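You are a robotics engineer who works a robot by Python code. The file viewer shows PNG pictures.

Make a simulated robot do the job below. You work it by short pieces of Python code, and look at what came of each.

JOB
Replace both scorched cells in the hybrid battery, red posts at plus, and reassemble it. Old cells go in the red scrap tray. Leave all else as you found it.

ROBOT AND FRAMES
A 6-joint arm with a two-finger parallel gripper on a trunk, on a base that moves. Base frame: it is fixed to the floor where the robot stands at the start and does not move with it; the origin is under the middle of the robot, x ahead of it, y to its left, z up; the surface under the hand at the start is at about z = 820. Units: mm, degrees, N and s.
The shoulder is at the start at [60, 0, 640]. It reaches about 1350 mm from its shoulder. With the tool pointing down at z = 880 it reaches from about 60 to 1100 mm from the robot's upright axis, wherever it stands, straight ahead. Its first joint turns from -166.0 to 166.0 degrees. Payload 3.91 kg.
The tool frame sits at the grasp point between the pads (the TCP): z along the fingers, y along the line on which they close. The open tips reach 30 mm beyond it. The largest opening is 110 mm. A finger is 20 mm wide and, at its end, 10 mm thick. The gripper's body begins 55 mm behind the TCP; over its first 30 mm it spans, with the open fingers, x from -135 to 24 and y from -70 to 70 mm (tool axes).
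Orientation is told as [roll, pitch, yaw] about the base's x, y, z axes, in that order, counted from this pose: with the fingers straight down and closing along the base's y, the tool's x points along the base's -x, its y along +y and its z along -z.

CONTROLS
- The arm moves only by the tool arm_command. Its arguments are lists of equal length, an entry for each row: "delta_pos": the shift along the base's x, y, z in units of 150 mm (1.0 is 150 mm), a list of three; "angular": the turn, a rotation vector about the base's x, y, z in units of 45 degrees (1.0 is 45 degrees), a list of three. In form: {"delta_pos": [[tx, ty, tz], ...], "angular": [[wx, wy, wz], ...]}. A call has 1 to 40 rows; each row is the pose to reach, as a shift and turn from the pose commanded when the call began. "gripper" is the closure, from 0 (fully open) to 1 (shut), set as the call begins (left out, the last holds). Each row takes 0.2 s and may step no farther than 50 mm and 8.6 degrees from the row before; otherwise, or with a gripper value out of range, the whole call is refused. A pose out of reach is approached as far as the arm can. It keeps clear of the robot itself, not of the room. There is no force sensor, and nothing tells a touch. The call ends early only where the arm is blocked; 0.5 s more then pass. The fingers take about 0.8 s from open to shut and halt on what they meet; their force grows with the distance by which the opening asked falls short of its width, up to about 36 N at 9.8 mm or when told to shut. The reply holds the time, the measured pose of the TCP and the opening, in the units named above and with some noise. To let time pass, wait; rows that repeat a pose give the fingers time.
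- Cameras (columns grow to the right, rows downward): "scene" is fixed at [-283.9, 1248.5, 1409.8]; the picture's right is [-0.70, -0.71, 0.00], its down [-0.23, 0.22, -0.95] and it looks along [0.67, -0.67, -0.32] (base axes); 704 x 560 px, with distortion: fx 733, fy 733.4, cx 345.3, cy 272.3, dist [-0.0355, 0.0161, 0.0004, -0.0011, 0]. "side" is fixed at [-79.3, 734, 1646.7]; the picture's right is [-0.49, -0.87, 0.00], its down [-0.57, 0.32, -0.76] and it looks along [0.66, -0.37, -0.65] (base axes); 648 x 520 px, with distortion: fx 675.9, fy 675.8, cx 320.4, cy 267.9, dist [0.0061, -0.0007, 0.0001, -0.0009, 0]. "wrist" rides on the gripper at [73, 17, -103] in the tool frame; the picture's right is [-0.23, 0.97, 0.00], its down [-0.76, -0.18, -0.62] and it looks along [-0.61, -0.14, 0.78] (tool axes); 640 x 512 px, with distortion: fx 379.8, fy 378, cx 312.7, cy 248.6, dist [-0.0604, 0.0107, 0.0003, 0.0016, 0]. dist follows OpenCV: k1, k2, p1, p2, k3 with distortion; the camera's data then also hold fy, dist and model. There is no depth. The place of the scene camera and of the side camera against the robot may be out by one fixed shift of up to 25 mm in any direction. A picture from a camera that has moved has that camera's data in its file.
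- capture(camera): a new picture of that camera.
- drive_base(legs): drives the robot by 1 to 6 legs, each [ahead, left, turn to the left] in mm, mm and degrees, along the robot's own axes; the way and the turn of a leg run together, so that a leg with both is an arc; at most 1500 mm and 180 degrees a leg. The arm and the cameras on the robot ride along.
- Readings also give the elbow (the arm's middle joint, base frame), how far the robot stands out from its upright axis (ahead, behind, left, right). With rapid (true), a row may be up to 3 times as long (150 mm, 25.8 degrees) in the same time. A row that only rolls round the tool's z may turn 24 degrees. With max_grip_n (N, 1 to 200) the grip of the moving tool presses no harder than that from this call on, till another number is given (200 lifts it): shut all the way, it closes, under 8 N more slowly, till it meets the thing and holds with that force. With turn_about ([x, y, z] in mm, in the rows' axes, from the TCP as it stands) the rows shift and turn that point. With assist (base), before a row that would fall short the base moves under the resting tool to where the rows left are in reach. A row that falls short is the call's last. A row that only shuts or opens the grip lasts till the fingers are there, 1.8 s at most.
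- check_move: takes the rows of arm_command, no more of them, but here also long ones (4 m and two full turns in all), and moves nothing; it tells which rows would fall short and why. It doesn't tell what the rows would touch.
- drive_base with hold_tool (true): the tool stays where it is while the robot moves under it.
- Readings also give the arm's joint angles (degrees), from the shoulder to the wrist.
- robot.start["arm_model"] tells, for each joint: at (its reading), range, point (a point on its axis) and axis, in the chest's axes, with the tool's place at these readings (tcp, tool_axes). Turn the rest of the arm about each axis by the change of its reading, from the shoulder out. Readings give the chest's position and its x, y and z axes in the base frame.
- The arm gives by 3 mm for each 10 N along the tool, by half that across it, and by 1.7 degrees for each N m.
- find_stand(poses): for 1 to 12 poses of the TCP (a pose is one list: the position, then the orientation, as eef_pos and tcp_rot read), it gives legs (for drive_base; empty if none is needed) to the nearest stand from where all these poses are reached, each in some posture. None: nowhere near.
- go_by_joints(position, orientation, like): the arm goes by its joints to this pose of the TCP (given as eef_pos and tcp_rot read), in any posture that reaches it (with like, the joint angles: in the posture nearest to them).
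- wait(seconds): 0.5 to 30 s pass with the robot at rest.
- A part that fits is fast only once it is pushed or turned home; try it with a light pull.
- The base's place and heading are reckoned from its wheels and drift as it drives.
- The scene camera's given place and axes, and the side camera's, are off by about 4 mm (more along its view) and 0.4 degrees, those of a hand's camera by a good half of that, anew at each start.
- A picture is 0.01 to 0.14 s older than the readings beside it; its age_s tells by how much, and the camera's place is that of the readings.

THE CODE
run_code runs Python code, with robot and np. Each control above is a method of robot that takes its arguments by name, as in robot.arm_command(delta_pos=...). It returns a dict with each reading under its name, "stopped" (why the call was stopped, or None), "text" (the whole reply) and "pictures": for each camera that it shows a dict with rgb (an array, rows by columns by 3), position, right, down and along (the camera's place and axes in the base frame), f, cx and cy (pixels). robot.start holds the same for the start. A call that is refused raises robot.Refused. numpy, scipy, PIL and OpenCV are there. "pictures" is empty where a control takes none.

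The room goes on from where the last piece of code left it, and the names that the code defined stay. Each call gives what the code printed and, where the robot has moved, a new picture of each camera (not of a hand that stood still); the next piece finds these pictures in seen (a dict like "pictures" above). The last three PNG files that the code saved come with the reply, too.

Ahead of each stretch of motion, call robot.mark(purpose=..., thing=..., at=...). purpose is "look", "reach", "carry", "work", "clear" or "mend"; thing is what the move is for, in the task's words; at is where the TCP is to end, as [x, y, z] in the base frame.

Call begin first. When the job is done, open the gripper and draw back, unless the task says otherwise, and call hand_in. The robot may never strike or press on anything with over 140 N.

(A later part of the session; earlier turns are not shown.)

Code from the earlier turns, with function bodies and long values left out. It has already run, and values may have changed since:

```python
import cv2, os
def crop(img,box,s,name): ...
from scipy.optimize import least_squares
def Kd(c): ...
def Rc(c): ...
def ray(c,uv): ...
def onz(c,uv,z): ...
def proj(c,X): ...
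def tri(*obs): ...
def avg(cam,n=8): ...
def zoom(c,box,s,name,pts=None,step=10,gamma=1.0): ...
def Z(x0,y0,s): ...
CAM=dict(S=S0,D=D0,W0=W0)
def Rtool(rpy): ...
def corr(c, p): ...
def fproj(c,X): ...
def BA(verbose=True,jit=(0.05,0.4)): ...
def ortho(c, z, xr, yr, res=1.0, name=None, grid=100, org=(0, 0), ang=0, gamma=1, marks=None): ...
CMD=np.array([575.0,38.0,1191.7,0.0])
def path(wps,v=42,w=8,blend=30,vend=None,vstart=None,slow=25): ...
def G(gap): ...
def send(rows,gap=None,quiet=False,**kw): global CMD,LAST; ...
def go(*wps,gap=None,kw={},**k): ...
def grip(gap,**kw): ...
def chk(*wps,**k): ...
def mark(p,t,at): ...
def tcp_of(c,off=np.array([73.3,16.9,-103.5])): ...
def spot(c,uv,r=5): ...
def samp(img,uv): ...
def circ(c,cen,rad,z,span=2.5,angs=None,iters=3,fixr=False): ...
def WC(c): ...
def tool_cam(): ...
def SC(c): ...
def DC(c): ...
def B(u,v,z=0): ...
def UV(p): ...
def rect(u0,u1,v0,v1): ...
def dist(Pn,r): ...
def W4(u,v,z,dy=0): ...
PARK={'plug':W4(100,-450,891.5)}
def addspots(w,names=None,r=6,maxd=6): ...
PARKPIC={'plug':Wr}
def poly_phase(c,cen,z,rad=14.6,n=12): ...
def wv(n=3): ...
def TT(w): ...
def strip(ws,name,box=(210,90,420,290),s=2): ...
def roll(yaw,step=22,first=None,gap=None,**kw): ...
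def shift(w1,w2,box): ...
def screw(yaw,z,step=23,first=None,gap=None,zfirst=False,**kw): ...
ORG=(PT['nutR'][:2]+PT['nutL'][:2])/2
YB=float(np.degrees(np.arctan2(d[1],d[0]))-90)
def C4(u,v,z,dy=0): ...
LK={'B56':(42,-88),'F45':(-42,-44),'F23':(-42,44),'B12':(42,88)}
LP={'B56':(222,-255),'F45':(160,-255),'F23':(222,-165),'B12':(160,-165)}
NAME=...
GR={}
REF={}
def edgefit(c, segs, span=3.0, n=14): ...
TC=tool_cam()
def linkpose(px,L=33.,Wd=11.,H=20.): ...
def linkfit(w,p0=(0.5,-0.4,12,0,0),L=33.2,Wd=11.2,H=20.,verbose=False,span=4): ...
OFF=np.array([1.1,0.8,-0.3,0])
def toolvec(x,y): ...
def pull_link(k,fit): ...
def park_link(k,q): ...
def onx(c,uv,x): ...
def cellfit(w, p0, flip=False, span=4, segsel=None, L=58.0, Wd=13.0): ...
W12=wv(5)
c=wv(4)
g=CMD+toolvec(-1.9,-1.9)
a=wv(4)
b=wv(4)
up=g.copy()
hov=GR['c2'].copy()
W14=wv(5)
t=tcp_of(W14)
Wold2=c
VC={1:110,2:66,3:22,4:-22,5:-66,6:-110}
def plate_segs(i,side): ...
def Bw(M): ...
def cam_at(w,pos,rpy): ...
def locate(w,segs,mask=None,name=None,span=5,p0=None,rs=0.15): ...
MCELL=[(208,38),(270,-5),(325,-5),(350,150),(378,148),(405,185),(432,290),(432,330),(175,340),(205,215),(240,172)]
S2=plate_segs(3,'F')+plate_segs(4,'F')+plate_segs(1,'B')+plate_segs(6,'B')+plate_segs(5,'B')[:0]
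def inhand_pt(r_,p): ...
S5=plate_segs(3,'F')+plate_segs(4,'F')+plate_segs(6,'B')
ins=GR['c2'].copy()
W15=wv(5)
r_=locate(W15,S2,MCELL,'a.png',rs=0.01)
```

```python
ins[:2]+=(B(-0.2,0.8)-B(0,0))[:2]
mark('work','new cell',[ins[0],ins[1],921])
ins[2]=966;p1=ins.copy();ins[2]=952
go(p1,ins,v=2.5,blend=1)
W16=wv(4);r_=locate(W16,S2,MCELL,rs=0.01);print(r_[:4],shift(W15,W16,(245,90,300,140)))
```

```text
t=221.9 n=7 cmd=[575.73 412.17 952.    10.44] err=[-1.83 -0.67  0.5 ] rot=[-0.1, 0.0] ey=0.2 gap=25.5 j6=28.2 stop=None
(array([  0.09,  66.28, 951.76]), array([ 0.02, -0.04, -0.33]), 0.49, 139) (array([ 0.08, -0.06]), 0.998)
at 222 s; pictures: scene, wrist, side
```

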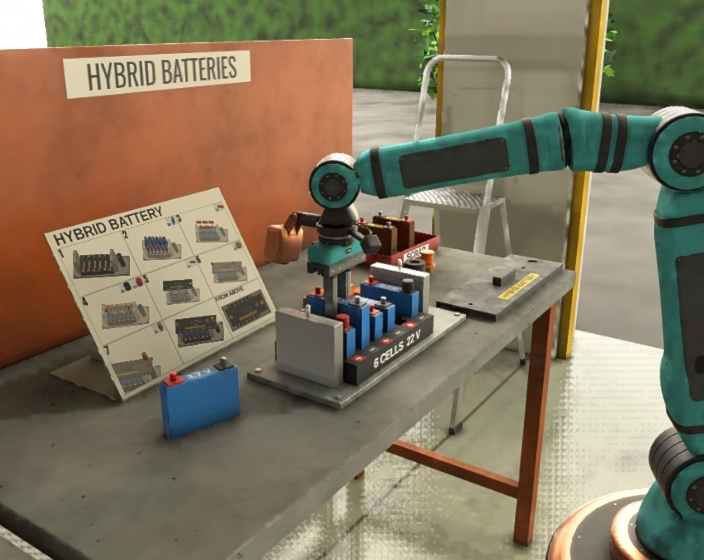

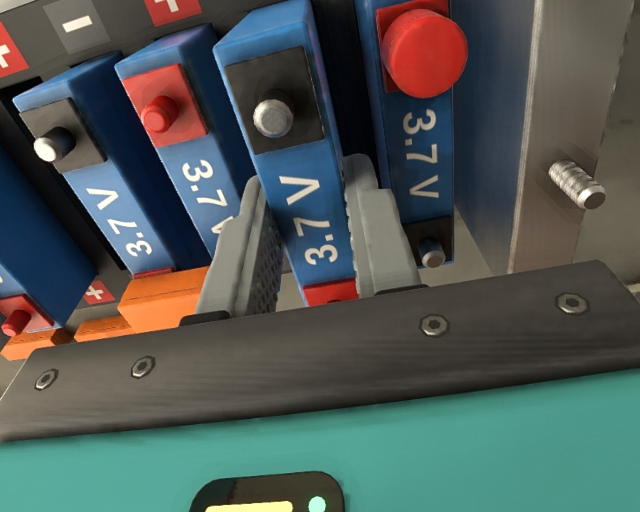

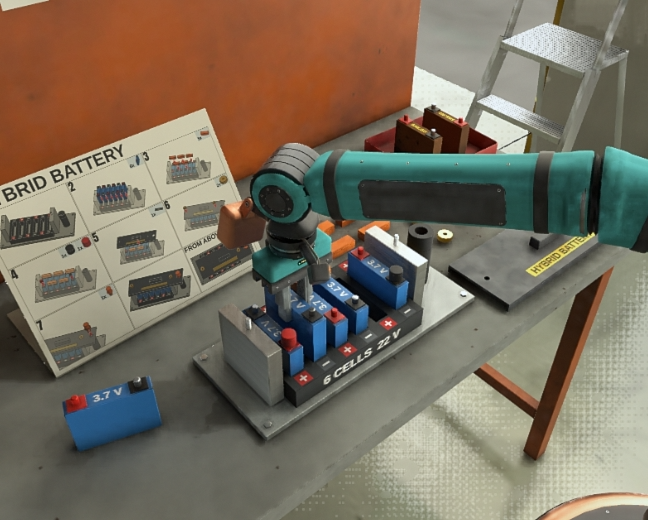

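```python
ins[2]=922.7
go(ins,v=3.2)
W17=wv(4);r_=locate(W17,S2,MCELL,rs=0.01);print(r_[:4],shift(W15,W17,(245,90,300,140)))
ins[2]=915
go(ins,v=3)
W18=wv(4);r_=locate(W18,S2,MCELL,rs=0.01,p0=[0,0,7,0,0,0]);print(r_[:4],shift(W15,W18,(245,90,300,140)))
for bx in[(75,80,200,230),(400,10,520,250)]: print(shift(REF['c2'],W17,bx),shift(W17,W18,bx))
strip([REF['c2'],W17,W18],'a.png',box=(70,0,520,320),s=1)
```

```text
t=224.3 n=10 cmd=[575.73 412.17 922.7   10.44] err=[-0.13 -0.27 -0.4 ] rot=[-0.2, 0.0] ey=0.2 gap=25.5 j6=28.2 stop=None
(array([  0.86,  67.04, 922.36]), array([-0.03, -0.08, -0.16]), 0.22, 76) (array([ 0.16, -0.12]), 0.998)
t=225.1 n=3 cmd=[575.73 412.17 915.    10.44] err=[-0.93 -0.57  7.6 ] rot=[-0.1, -0.1] ey=0.3 gap=25.5 j6=28.1 stop=None
(array([ -0.49,  67.39, 922.89]), array([ 0.2 , -0.16,  0.29]), 0.39, 76) (array([ 0.22, -0.14]), 0.997)
(array([-3.54,  0.22]), 0.995) (array([2.22, 2.47]), 0.997)
(array([-4.17,  0.87]), 0.979) (array([1.56, 2.23]), 0.988)
at 225 s; pictures: scene, wrist, side, a.png
```

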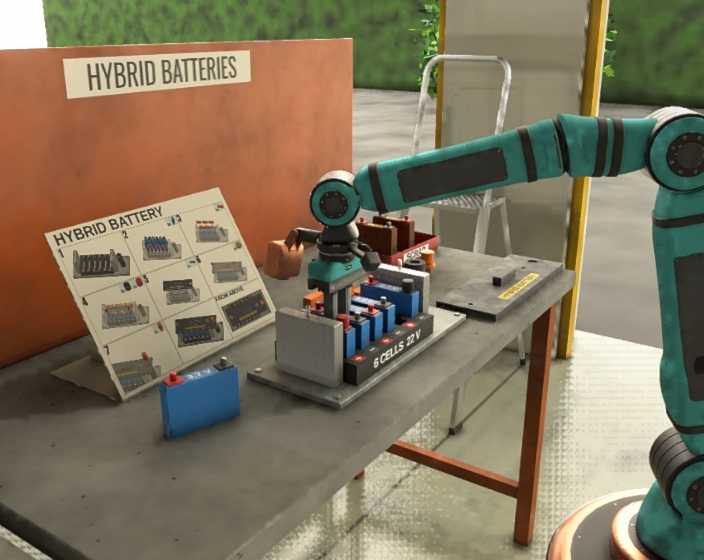

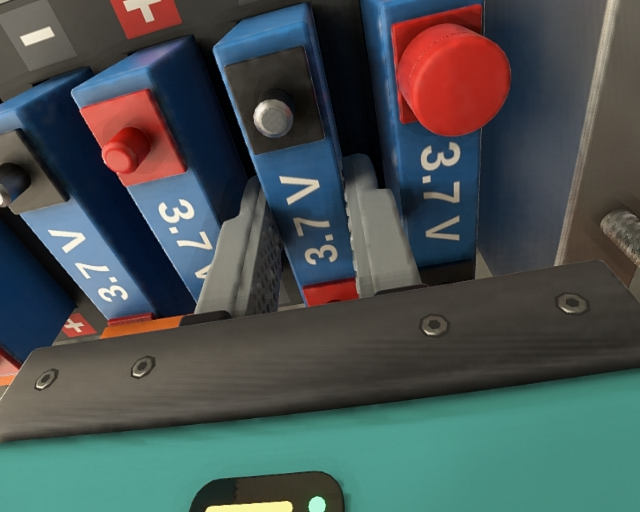

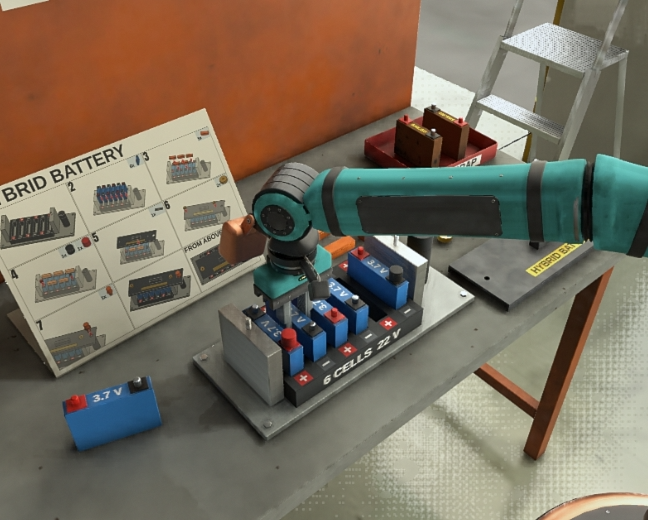

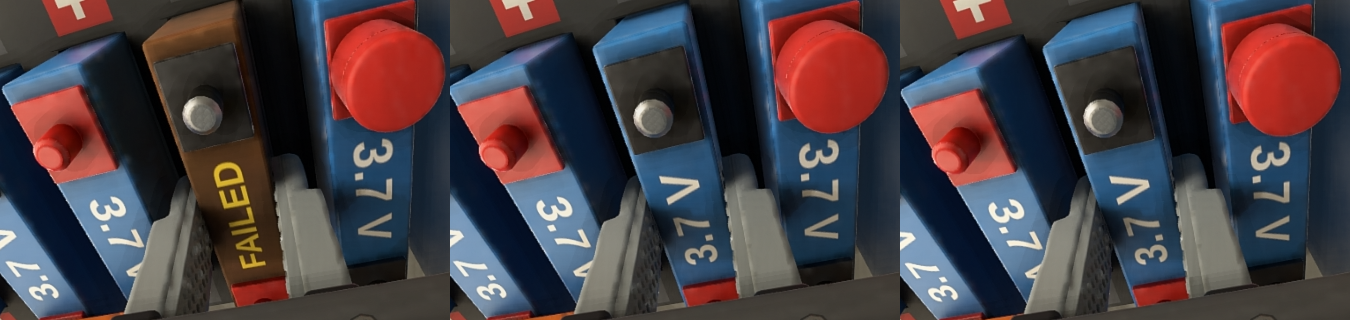

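```python
ins[2]=925.3
go(ins,v=4)
W19=wv(4);r_=locate(W19,S2,MCELL,rs=0.01,p0=[0,0,-2,0,0,0]);print(r_[:4],shift(W15,W19,(245,90,300,140)))
for bx in[(75,80,200,230),(400,10,520,250)]: print(shift(W18,W19,bx))
```

```text
t=226.2 n=3 cmd=[575.73 412.17 925.3   10.44] err=[-2.23 -0.27  0.3 ] rot=[-0.2, 0.0] ey=0.1 gap=25.5 j6=28.2 stop=None
(array([ -0.12,  67.39, 925.89]), array([-0.13, -0.04,  0.11]), 0.44, 81) (array([ 0.15, -0.07]), 0.997)
(array([ 3.5 , -5.41]), 0.988)
(array([-3.15, -5.  ]), 0.977)
at 226 s; pictures: scene, wrist, side
```

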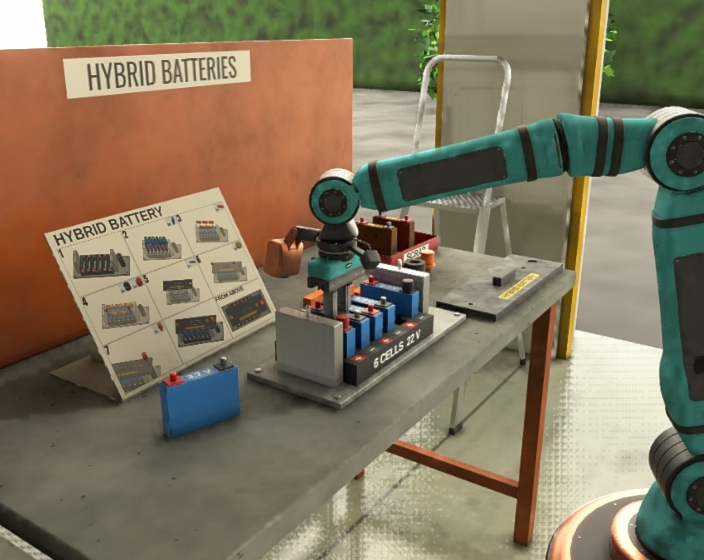

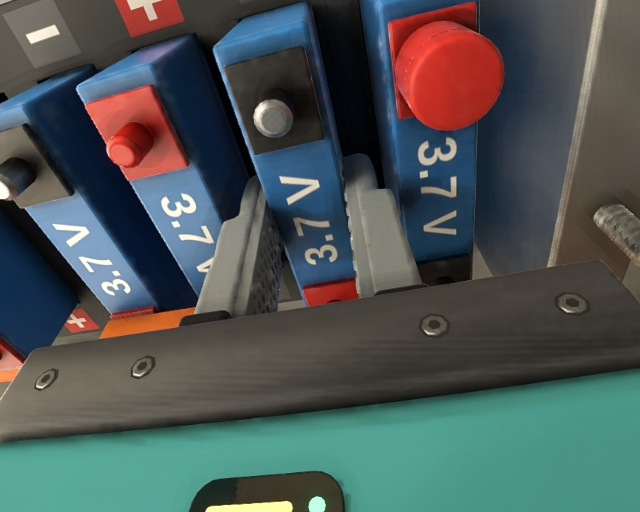

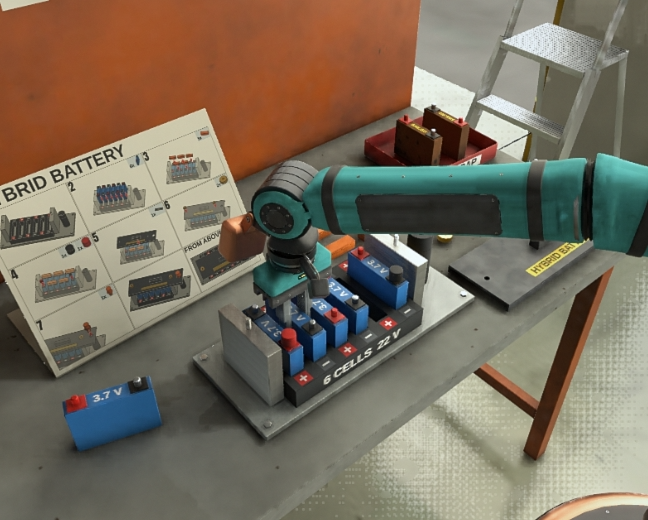

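```python
mark('mend','new cell',[ins[0],ins[1],914])
ins[2]=968;go(ins,v=3.4)
W20=wv(4);print(locate(W20,S2,MCELL,rs=0.01)[:4],shift(W15,W20,(245,90,300,140)))
ins[2]=913;go(ins,v=3.2)
W21=wv(4);print(shift(W15,W21,(245,90,300,140)),[shift(W18,W21,bx) for bx in[(75,80,200,230),(400,10,520,250)]])
def dz_est(w1,w2,b1=(75,80,200,230),b2=(400,10,520,250)):
    s1=shift(w1,w2,b1)[0];s2=shift(w1,w2,b2)[0];return np.round(s1,2),np.round(s2,2)
mark('work','new cell',[ins[0],ins[1],923])
ins[2]=922.0;go(ins,v=4)
W22=wv(4);print(dz_est(W21,W22))
ins[2]=923.3;go(ins)
W23=wv(4);print(dz_est(W22,W23))
```

```text
t=229.1 n=13 cmd=[575.73 412.17 968.    10.44] err=[ 0.37 -0.87  0.2 ] rot=[-0.2, 0.0] ey=0.1 gap=25.5 j6=28.2 stop=None
(array([  0.8 ,  65.84, 967.69]), array([-0.03, -0.02, -0.49]), 0.47, 147) (array([0.08, 0.03]), 0.996)
t=233.0 n=18 cmd=[575.73 412.17 913.    10.44] err=[-1.73 -0.97  9.5 ] rot=[0.0, -0.2] ey=0.3 gap=25.5 j6=28.1 stop=None
(array([0.21, 0.07]), 0.998) [(array([0.2 , 0.14]), 0.999), (array([0.15, 0.24]), 0.999)]
t=233.9 n=3 cmd=[575.73 412.17 922.    10.44] err=[-1.73  0.73  1.7 ] rot=[-0.3, -0.1] ey=0.2 gap=25.5 j6=28.3 stop=None
(array([-2.03, -1.44]), array([-1.48, -1.34]))
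t=234.7 n=1 cmd=[575.73 412.17 923.3   10.44] err=[-1.13 -1.27  0.  ] rot=[-0.3, 0.0] ey=0.2 gap=25.5 j6=28.2 stop=None
(array([ 0.95, -1.03]), array([-0.32, -0.83]))
at 235 s; pictures: scene, wrist, side
```

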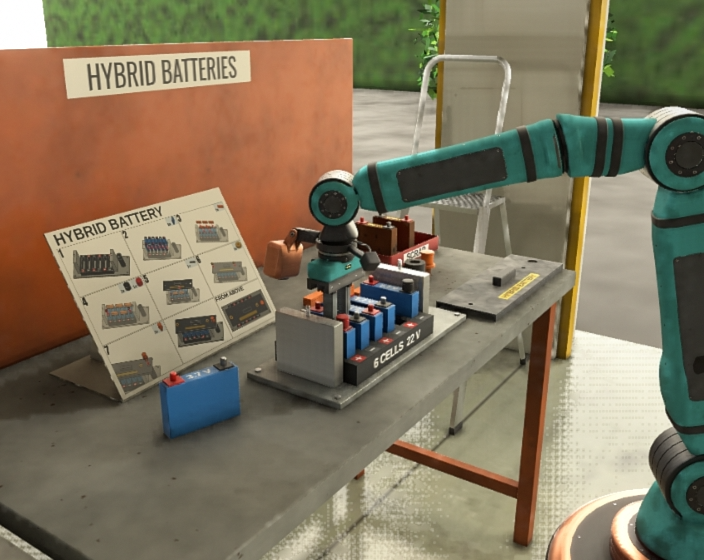

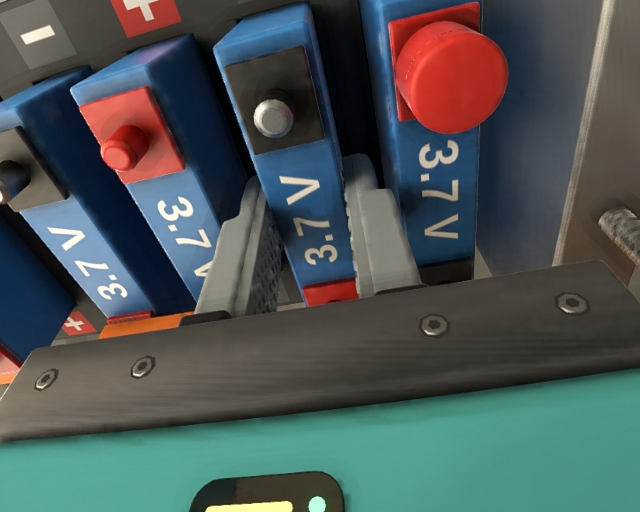

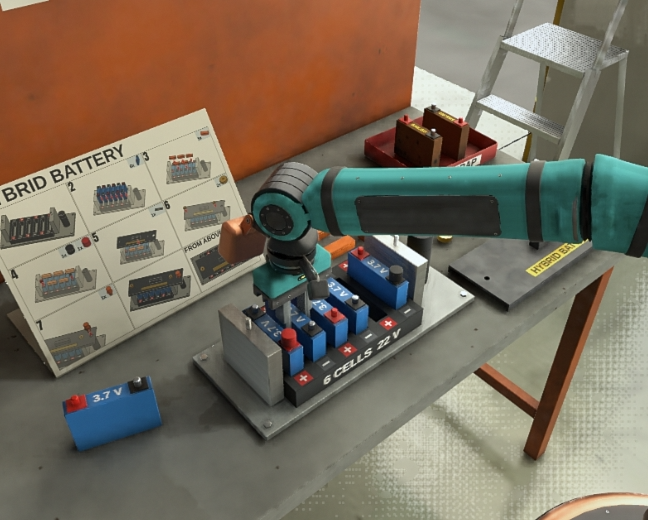

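```python
ins[2]=920.5;go(ins)
mark('clear','new cell',[ins[0],ins[1],1000])
grip(32.8)
W24=wv(4);print(dz_est(W22,W24),shift(W22,W24,(245,90,300,140)))
mark('reach','new cell',C4(52.3,354.1,910,-107.8))
up=ins.copy();up[2]=1025
go(up,C4(52.3,354.1,1020,-100),C4(52.3,354.1,972,-107.8),blend=[50,30],vstart=10,slow=20,w=8.4)
W25=wv(5);CAM['W25']=W25;t=tcp_of(W25);print(t,UV(t[0]))
fit=cellfit(W25,(0,0,65.5,0,0),span=7);print(fit)
ortho(TT(W25),fit[0][2],(-70,70),(-40,40),.17,'a.png',grid=10,gamma=.7)
```

```text
t=235.1 n=1 cmd=[575.73 412.17 920.5   10.44] err=[-1.93 -0.67  2.1 ] rot=[-0.3, -0.1] ey=0.2 gap=25.5 j6=28.3 stop=None
t=235.8 n=1 cmd=[575.73 412.17 920.5   10.44] err=[-2.03 -1.17  1.6 ] rot=[-0.3, -0.1] ey=0.2 gap=32.8 j6=28.2 stop=None
(array([0.86, 3.33]), array([3.54, 3.14])) (array([1.45, 3.55]), 0.991)
t=239.9 n=18 cmd=[575.98 705.06 971.7  -97.36] err=[-3.48 -2.26  0.9 ] rot=[0.0, -0.2] ey=-0.0 gap=32.8 j6=151.3 stop=None
(array([573.6 , 702.7 , 972.83]), array([  0.1 ,  -0.28, -97.25])) [ 50.76 352.8  972.83]
(array([ 1.37, -0.94, 65.34, -1.58,  0.05]), 0.24)
at 240 s; pictures: scene, wrist, side, a.png
```

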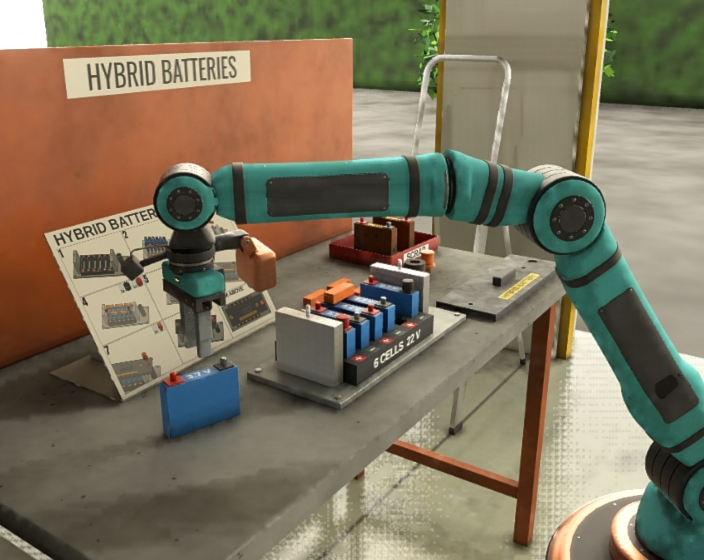

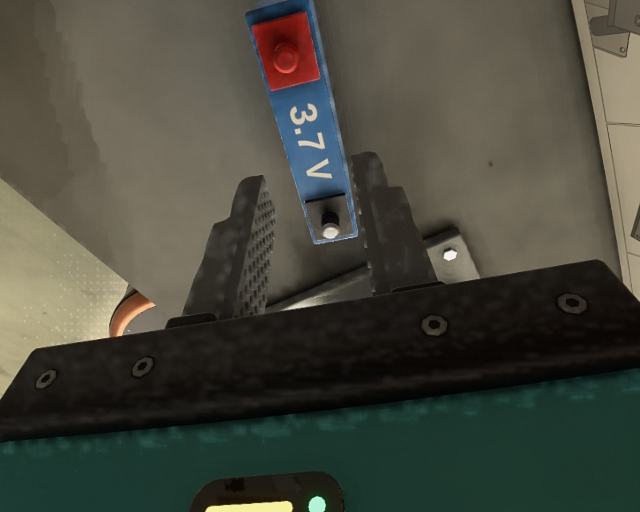

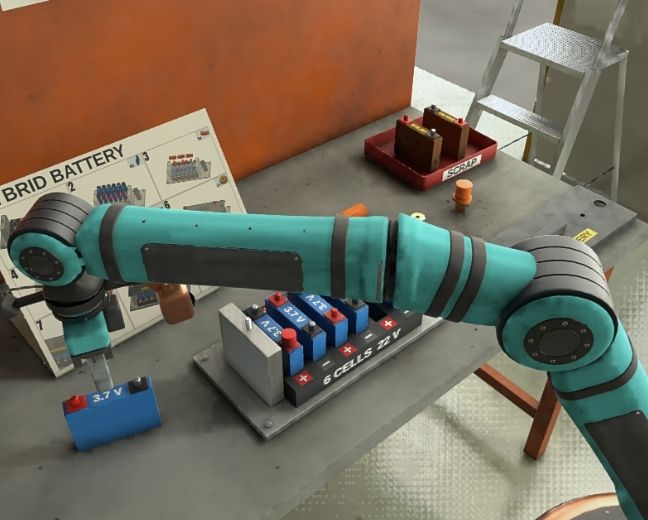

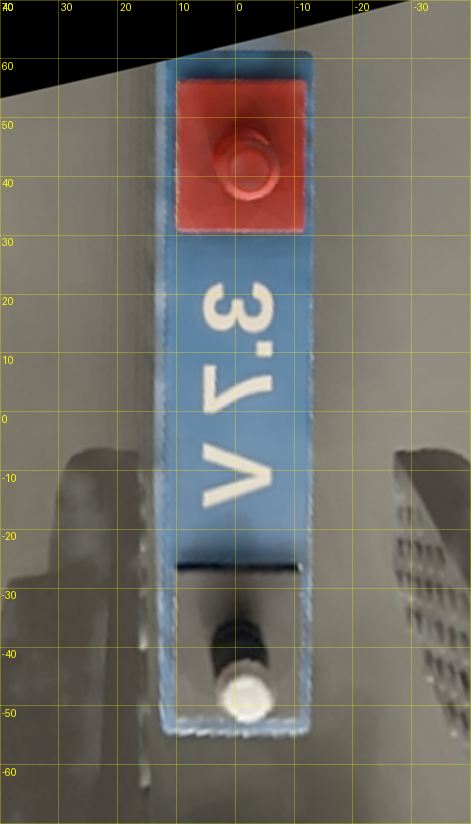

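```python
g=CMD+toolvec(0.9,-0.3);g[2]=910.5;GR['A']=g
go(g+[0,0,30,0],g,blend=10,v=22,vend=9,slow=10,gap=40)
grip(0);b=wv(4);REF['A']=b
fit=cellfit(b,(0,-.4,4,0,0),segsel=[0,1,2,3,4]);print(fit,shift(REF['c5'],b,(230,40,325,160)))
ins=W4(1.5+(fit[0][0]-0.35),-65.3,969);print(UV(ins[:3]))
mark('carry','new cell',[ins[0],ins[1],922])
up=g.copy();up[2]=1085
go(up,W4(20,150,1088,-35),ins+[0,0,116,0],ins,blend=[60,80,30],vstart=10,vend=7,slow=8,w=8.4)
W26=wv(5)
S5=plate_segs(3,'F')+plate_segs(4,'F')+plate_segs(6,'B')+plate_segs(1,'B')
r_=locate(W26,S5,MCELL,'a.png',rs=0.01);print(UV(CMD[:3]),r_[:4],shift(b,W26,(230,40,325,160)),cellfit(W26,(0,-.4,4,0,0),segsel=[0,1,2,3,4]))
```

```text
t=241.1 n=4 cmd=[575.8  705.99 910.5  -97.36] err=[-1.   -0.69 -1.5 ] rot=[-0.1, -0.2] ey=-0.0 gap=39.6 j6=151.3 stop=None
t=241.9 n=1 cmd=[575.8  705.99 910.5  -97.36] err=[-1.1  -0.79 -1.6 ] rot=[0.1, 0.1] ey=-0.0 gap=25.9 j6=151.3 stop=None
Traceback (most recent call last):
  File "code60", line 5, in <module>
    fit=cellfit(b,(0,-.4,4,0,0),segsel=[0,1,2,3,4]);print(fit,shift(REF['c5'],b,(230,40,325,160)))
                                                              ~~~~~^^^^^^^^^^^^^^^^^^^^^^^^^^^^^^
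  File "code21", line 10, in shift
    cc,M=cv2.findTransformECC(A[y0:y1,x0:x1],Bq,M,cv2.MOTION_TRANSLATION,(3,100,1e-5));return M[:,2]-[x0,y0],round(cc,3)
         ~~~~~~~~~~~~~~~~~~~~^^^^^^^^^^^^^^^^^^^^^^^^^^^^^^^^^^^^^^^^^^^^^^^^^^^^^^^^^
cv2.error: OpenCV(4.12.0) /io/opencv/modules/video/src/ecc.cpp:589: error: (-7:Iterations do not converge) The algorithm stopped before its convergence. The correlation is going to be minimized. Images may be uncorrelated or non-overlapped in function 'findTransformECC'
at 242 s; pictures: scene, wrist, side
```

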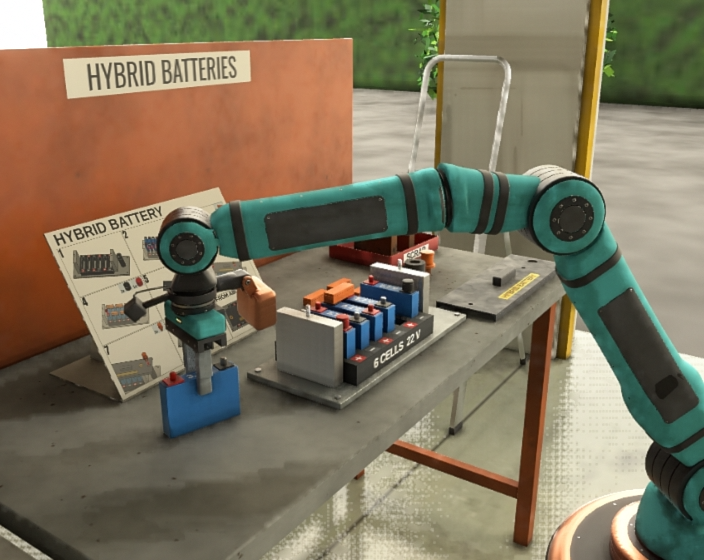

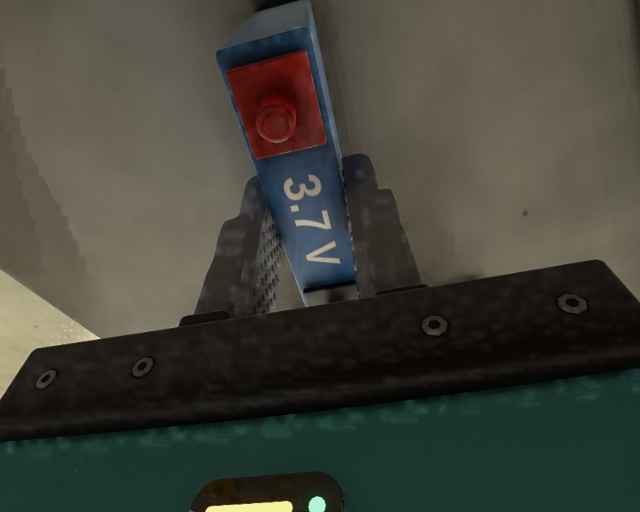

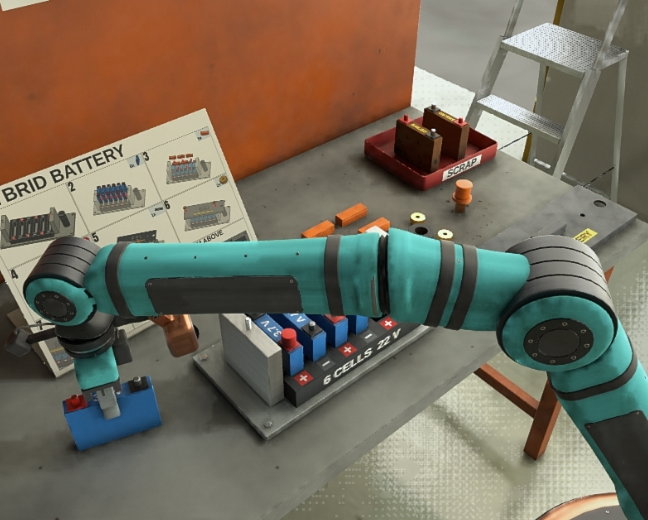

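```python
_shift=shift
def shift(w1,w2,box):
    try: return _shift(w1,w2,box)
    except cv2.error: return (np.array([np.nan,np.nan]),0)
fit=cellfit(b,(-1,-.4,4,0,0),segsel=[0,1,2,3,4]);print(fit)
assert abs(fit[0][0])<3 and fit[1]<.3
ins=W4(1.5+(fit[0][0]-0.35),-65.3,969);print(UV(ins[:3]))
mark('carry','new cell',[ins[0],ins[1],922])
up=g.copy();up[2]=1085
go(up,W4(20,150,1088,-35),ins+[0,0,116,0],ins,blend=[60,80,30],vstart=10,vend=7,slow=8,w=8.4)
W26=wv(5)
S5=plate_segs(3,'F')+plate_segs(4,'F')+plate_segs(6,'B')+plate_segs(1,'B')
r_=locate(W26,S5,MCELL,'a.png',rs=0.01);print(UV(CMD[:3]),r_[:4],cellfit(W26,fit[0],segsel=[0,1,2,3,4]))
```

```text
(array([-1.04, -0.21,  2.64, -1.77, -0.21]), 0.05)
[  0.11 -65.3  969.  ]
t=246.9 n=23 cmd=[599.53 282.34 969.    10.44] err=[-2.43  0.66  0.6 ] rot=[-0.1, 0.2] ey=-0.0 gap=25.9 j6=17.3 stop=None
[  0.11 -65.3  969.  ] (array([ -0.71, -65.13, 970.76]), array([-0.04,  0.04, -0.07]), 0.5, 55) (array([-1.06, -0.25,  3.65, -0.06, -0.19]), 0.05)
at 247 s; pictures: scene, wrist, side, a.png
```

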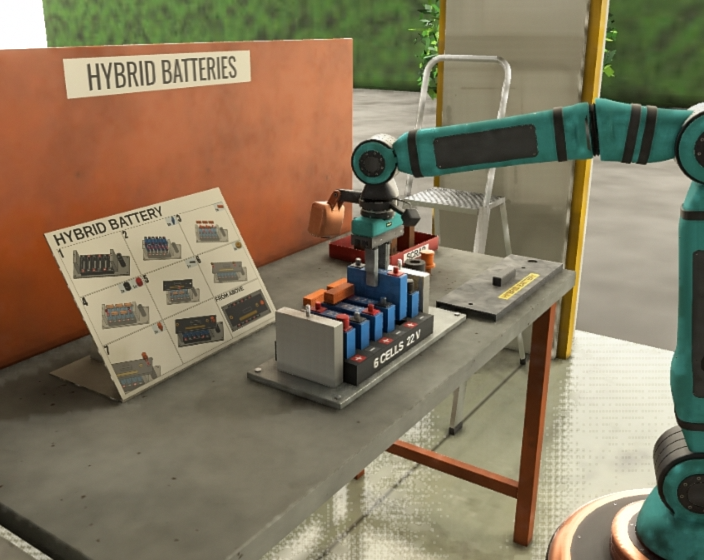

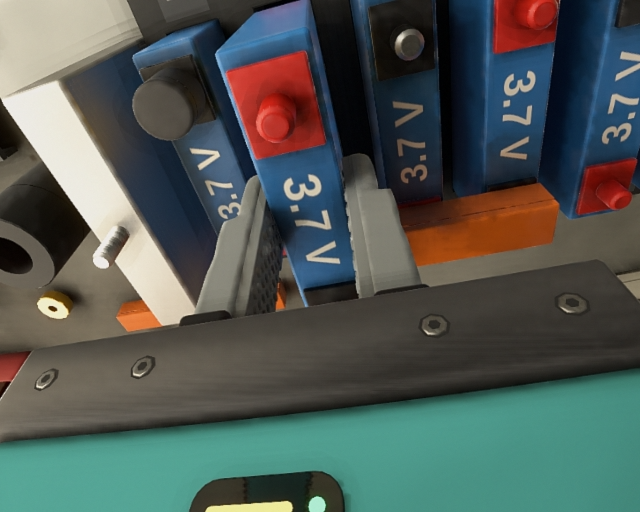

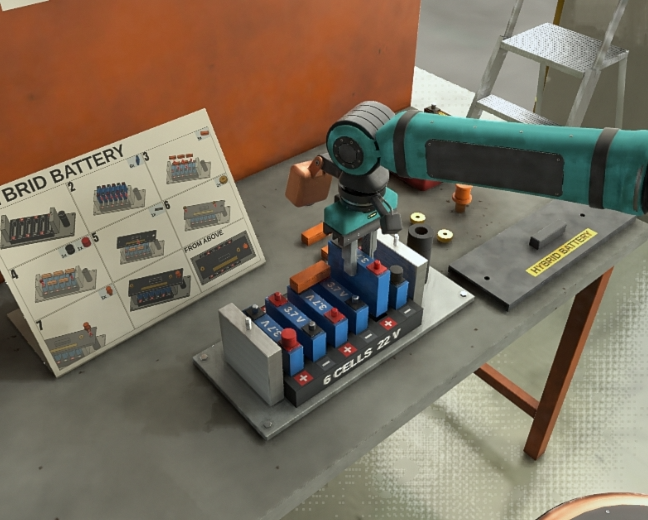

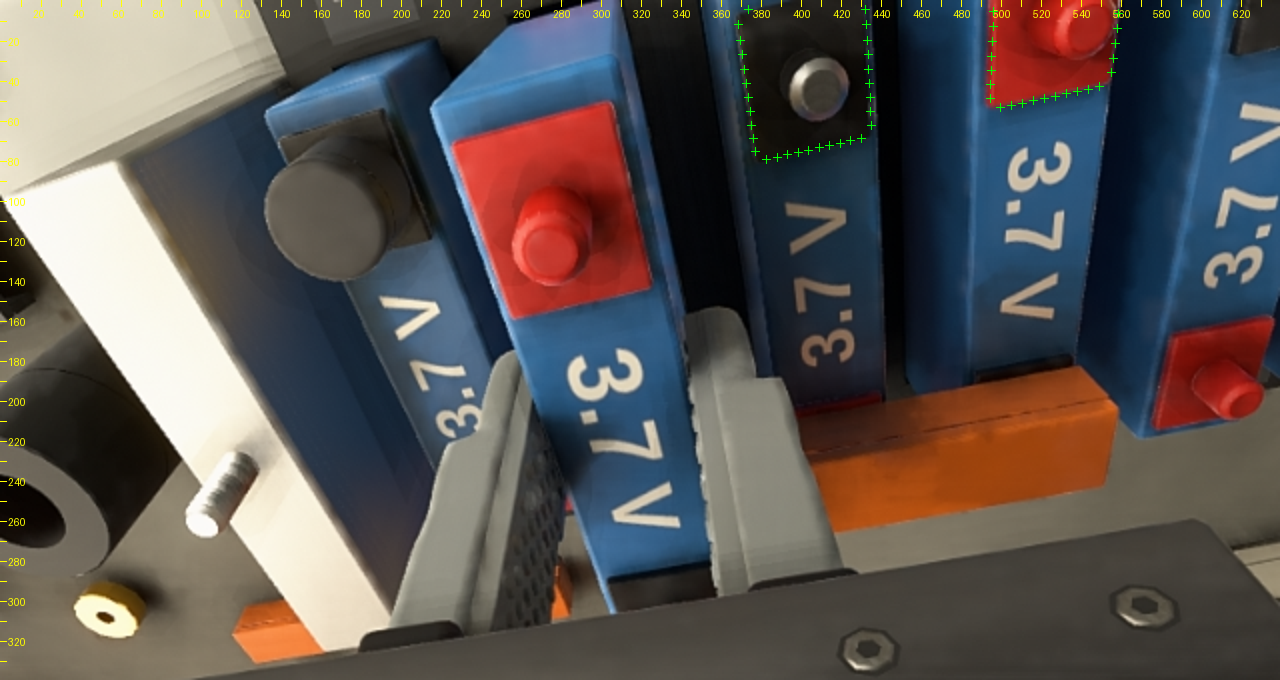

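```python
S5=plate_segs(3,'F')+plate_segs(4,'F')+plate_segs(2,'B')+plate_segs(6,'F')[1:2]+plate_segs(6,'F')[3:4]
print(locate(W26,S5,MCELL,rs=0.01)[:4])
ins[:2]+=(B(-0.5,-0.5)-B(0,0))[:2]
mark('work','new cell',[ins[0],ins[1],921])
ins[2]=966;p1=ins.copy();ins[2]=953
go(p1,ins,v=2.7,blend=1)
W27=wv(4);r_=locate(W27,S5,MCELL,rs=0.01);print(r_[:4],shift(W26,W27,(230,40,325,160)))
if abs(r_[0][2]-953)<2.5:
    ins[2]=916.5;go(ins,v=3.2)
    W28=wv(4);r_=locate(W28,S5,MCELL,rs=0.01,p0=[0,0,6,0,0,0]);print(r_[:4],shift(W26,W28,(230,40,325,160)))
    print(dz_est(REF['c5'],W28,(60,50,200,200),(380,30,600,220)))
    strip([REF['c5'],W28],'a.png',box=(0,0,640,320),s=1)
```

```text
(array([ -0.82, -64.96, 971.34]), array([-0.04,  0.04, -0.06]), 0.57, 114)
t=248.5 n=6 cmd=[599.13 281.76 953.    10.44] err=[-1.33 -1.96  1.2 ] rot=[0.1, 0.2] ey=0.2 gap=25.9 j6=16.9 stop=None
(array([ -1.84, -66.16, 955.61]), array([0.32, 0.04, 0.13]), 0.44, 108) (array([-0.03,  0.11]), 0.978)
at 249 s; pictures: scene, wrist, side
```

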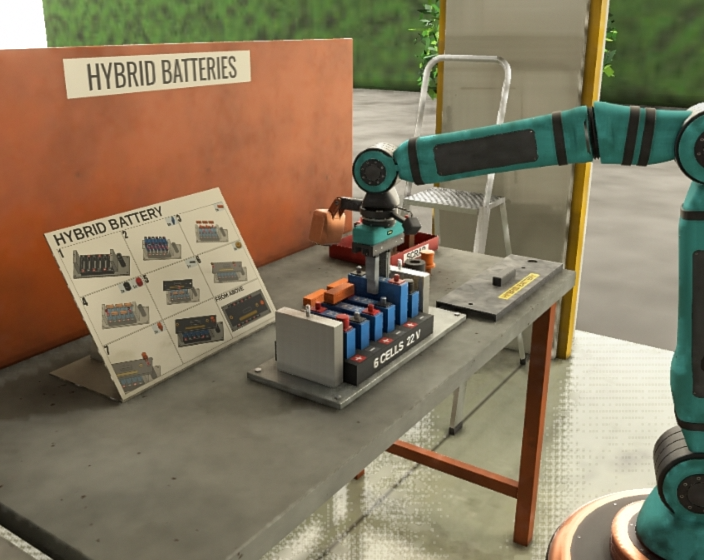

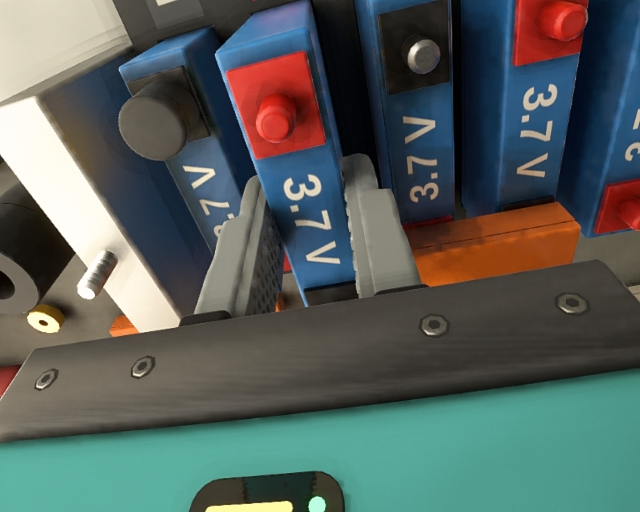

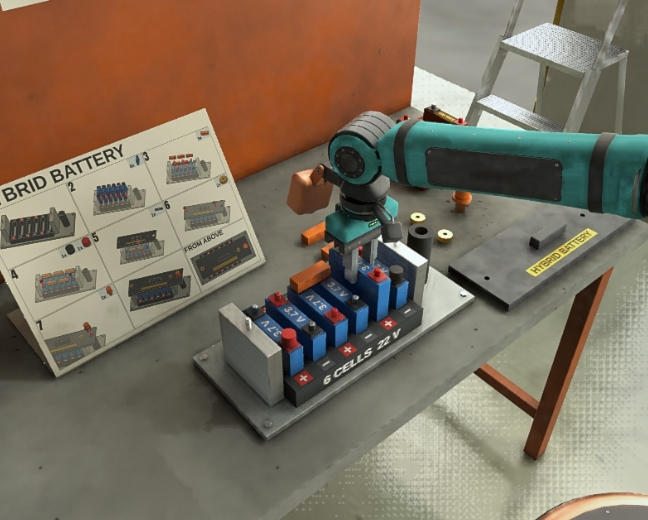

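```python
ins[:2]+=(B(0.4,0)-B(0,0))[:2]
ins[2]=916;go(ins,v=3.2)
W28=wv(4);r_=locate(W28,S5,MCELL,rs=0.01,p0=[0,0,6,0,0,0]);print(r_[:4],locate(REF['c5'],S5,MCELL,rs=0.01)[:4],shift(W26,W28,(230,40,325,160)))
print(dz_est(REF['c5'],W28,(60,50,200,200),(380,30,600,220)))
strip([REF['c5'],W28],'a.png',box=(0,0,640,320),s=1)
```

```text
t=251.2 n=12 cmd=[599.52 281.83 916.    10.44] err=[-1.42 -0.83  7.6 ] rot=[0.0, 0.0] ey=0.1 gap=25.9 j6=17.2 stop=None
(array([ -1.67, -66.56, 922.98]), array([ 0.11, -0.03,  0.05]), 0.25, 81) (array([ -0.15, -66.72, 923.04]), array([ 0.13, -0.  ,  0.08]), 0.26, 79) (array([ 0.36, -0.12]), 0.933)
(array([2.26, 5.4 ]), array([-0.4 ,  4.32]))
at 251 s; pictures: scene, wrist, side, a.png
```

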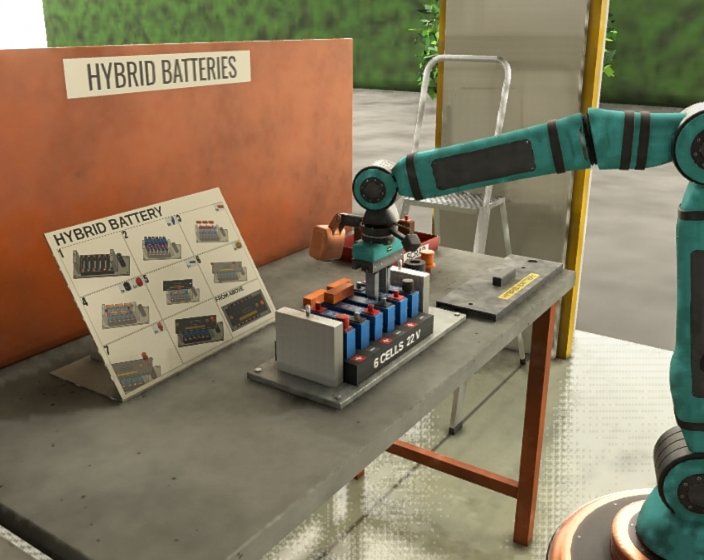

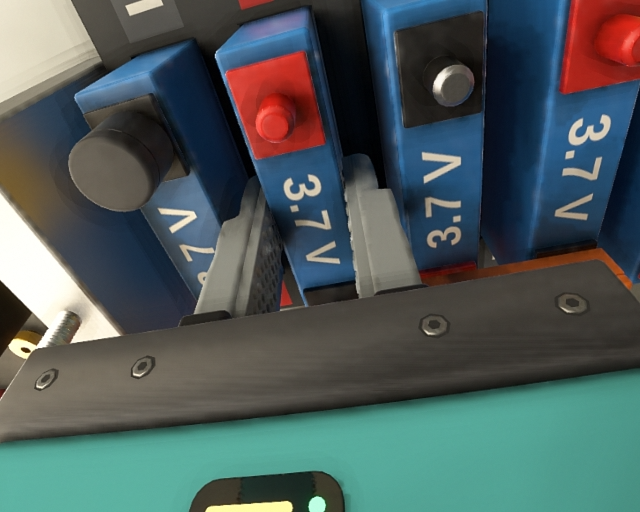

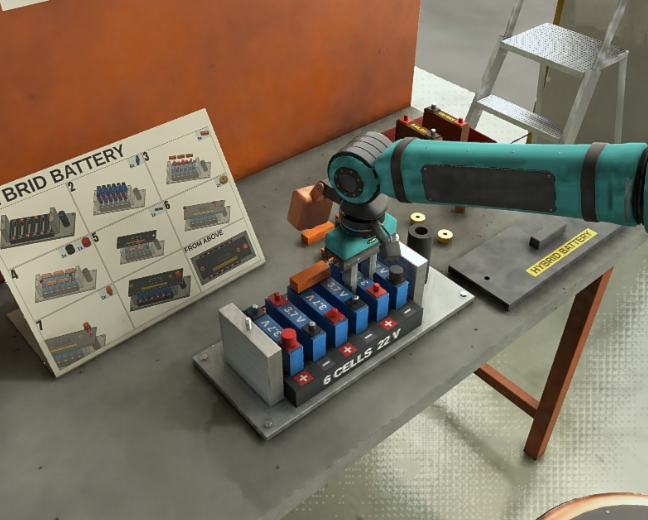

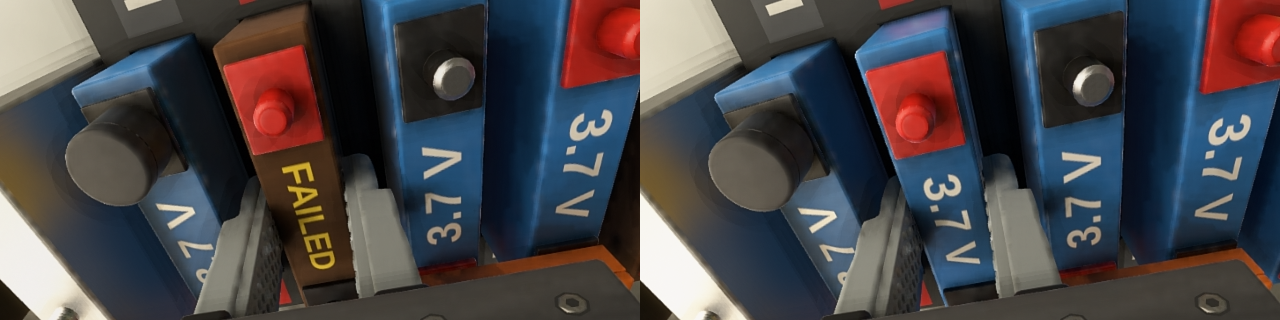

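```python
ins[2]=921.5;go(ins)
mark('clear','new cell',[ins[0],ins[1],1000])
grip(32.8)
def pick_link(k,first):
    pu,pv=LP[k];pf=linkfit(PARKPIC[k],(0.5,0,28 if k=='B56' else 11.5,0,0) if k!='B12' else (1.7,0,11.5,0,0),span=3)[0]
    g=PARK[k].copy();a=np.radians(g[3]);g[:2]+=[-pf[0]*np.cos(a)-pf[1]*np.sin(a),-pf[0]*np.sin(a)+pf[1]*np.cos(a)];g[2]=849.0
    mark('reach',NAME[k],g)
    first(g)
    grip(0);b=wv(4);p,e_=linkfit(b,(0,0,11,0,0),span=5);print(k,'parked',pf,'in hand',p,e_);return g,p,b
def first(g):
    up=CMD.copy();up[2]=1015
    go(up,g+[0,0,160,12],g+[0,0,100,0],g,blend=[40,40,20],vstart=10,slow=14,vend=9,w=8.4)
g,p,b=pick_link('B12',first)
PREF={k:linkfit(REF[k],(1.8 if k=='B12' else 0.3,0,11,0,0),span=3)[0] for k in LK};print(PREF)
strip([REF['B12'],b],'a.png',box=(220,60,390,300),s=2)
```

```text
t=251.6 n=1 cmd=[599.52 281.83 921.5   10.44] err=[-0.92 -0.63  2.1 ] rot=[-0.1, 0.0] ey=0.1 gap=25.9 j6=17.2 stop=None
t=252.2 n=1 cmd=[599.52 281.83 921.5   10.44] err=[-1.32 -1.13  1.9 ] rot=[-0.1, 0.0] ey=0.1 gap=33.0 j6=17.2 stop=None
t=256.4 n=19 cmd=[775.51 215.62 849.   -79.56] err=[-1.51 -0.52  1.5 ] rot=[0.1, 0.0] ey=0.1 gap=32.2 j6=96.1 stop=None
t=257.0 n=1 cmd=[775.51 215.62 849.   -79.56] err=[-1.41 -0.52  1.5 ] rot=[-0.1, -0.1] ey=0.3 gap=21.3 j6=96.1 stop=None
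B12 parked [ 1.61 -0.13 11.67  0.52  0.08] in hand [ 0.06 -0.01 11.72  0.06  0.15] 0.05
{'B56': array([ 0.4 ,  0.03, 12.24,  0.1 , -0.1 ]), 'F45': array([-0.48,  0.06, 10.56,  0.05, -0.05]), 'F23': array([ 0.85,  0.05,  9.84,  0.08, -0.01]), 'B12': array([ 1.81,  0.01, 11.24,  0.09,  0.04])}
at 257 s; pictures: scene, wrist, side, a.png
```

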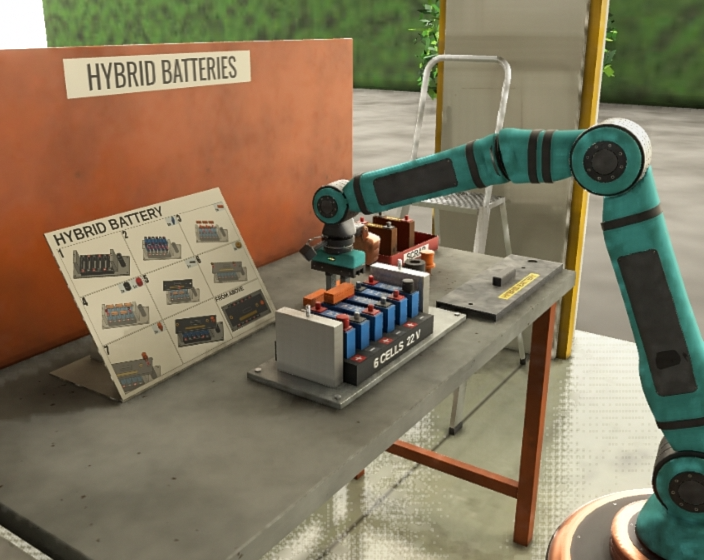

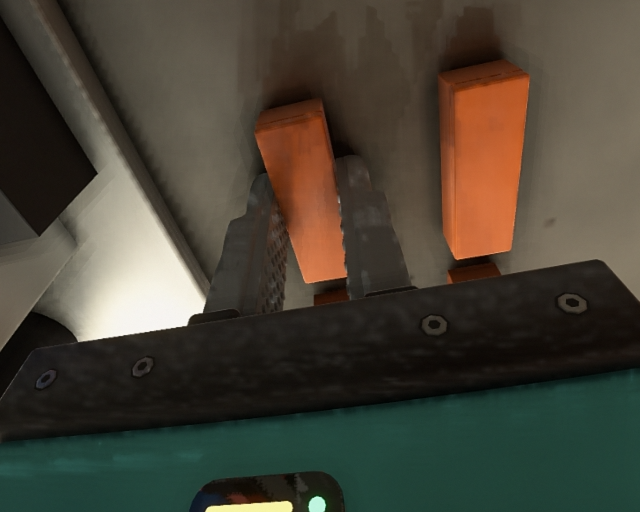

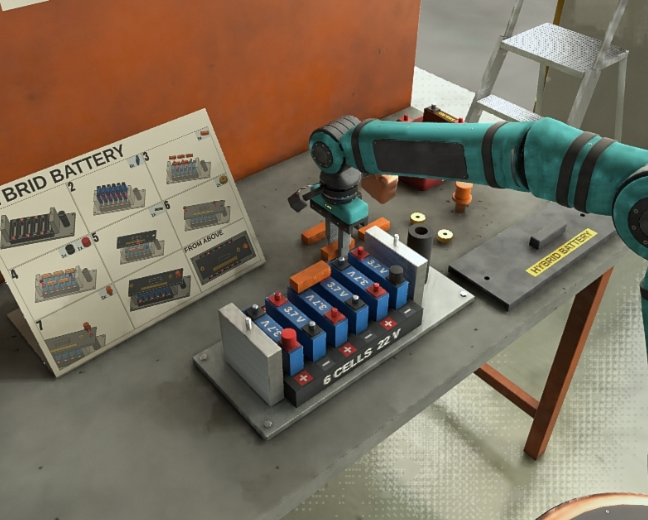

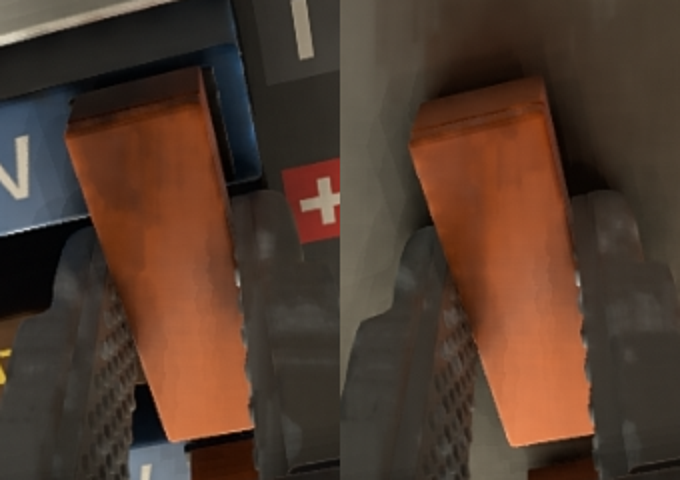

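```python
MLINK=[(248,108),(322,88),(340,150),(372,150),(392,185),(420,290),(420,330),(180,340),(220,215),(250,172)]
LS={'B12':plate_segs(2,'F')+plate_segs(3,'F')+plate_segs(1,'F')[:1]+[[[-27,110-13,917],[25,110-13,917]],[[57,79,917],[57,53,917]]][:1]+plate_segs(1,'B')[1:2],
    'F23':plate_segs(1,'F')[:1]+plate_segs(2,'B')[:1]+plate_segs(4,'F'),
    'F45':plate_segs(5,'B')+plate_segs(6,'B')+plate_segs(4,'B')[:1],
    'B56':plate_segs(6,'F')[:1]+plate_segs(5,'F')[:1]}
def hover_link(k,g,p):
    t=GR[k].copy();d=PREF[k]-p;a=np.radians(t[3])
    t[:2]+=[-d[0]*np.cos(a),-d[0]*np.sin(a)];t[2]-=d[2]
    mark('carry',NAME[k],t)
    up=g.copy();up[2]=1015;top=t.copy();top[2]=1015
    go(up,top,t+[0,0,18,0],blend=[50,30],vstart=10,slow=6,vend=8)
    w=wv(5);print('in hand',linkfit(w,p,span=3),'cmd',UV(CMD[:3]));return t,w
tk,w=hover_link('B12',g,p)
for n,x in(('ref',REF['B12']),('now',w)):
    r_=locate(x,LS['B12'],MLINK,'a.png' if n=='now' else 'b.png',rs=0.01);print(n,r_[:4],'link at',inhand_pt(r_,(PREF['B12'] if n=='ref' else p)[:3]+[0,0,20]))
```

```text
t=260.5 n=15 cmd=[613.85 441.68 967.68 -79.56] err=[ 0.25 -1.38 -0.28] rot=[0.0, -0.1] ey=0.3 gap=21.3 j6=117.9 stop=None
in hand (array([ 0.17,  0.01, 11.52,  0.15,  0.18]), 0.01) cmd [ 43.06  88.8  967.68]
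ref (array([ 39.54,  83.87, 945.3 ]), array([ -0.  ,  -0.22, -89.88]), 0.56, 83) link at [ 39.55  85.56 914.06]
now (array([ 40.72,  85.47, 964.53]), array([  0.24,  -0.01, -89.77]), 0.37, 90) link at [ 40.85  85.53 932.8 ]
at 260 s; pictures: scene, wrist, side, b.png, a.png
```

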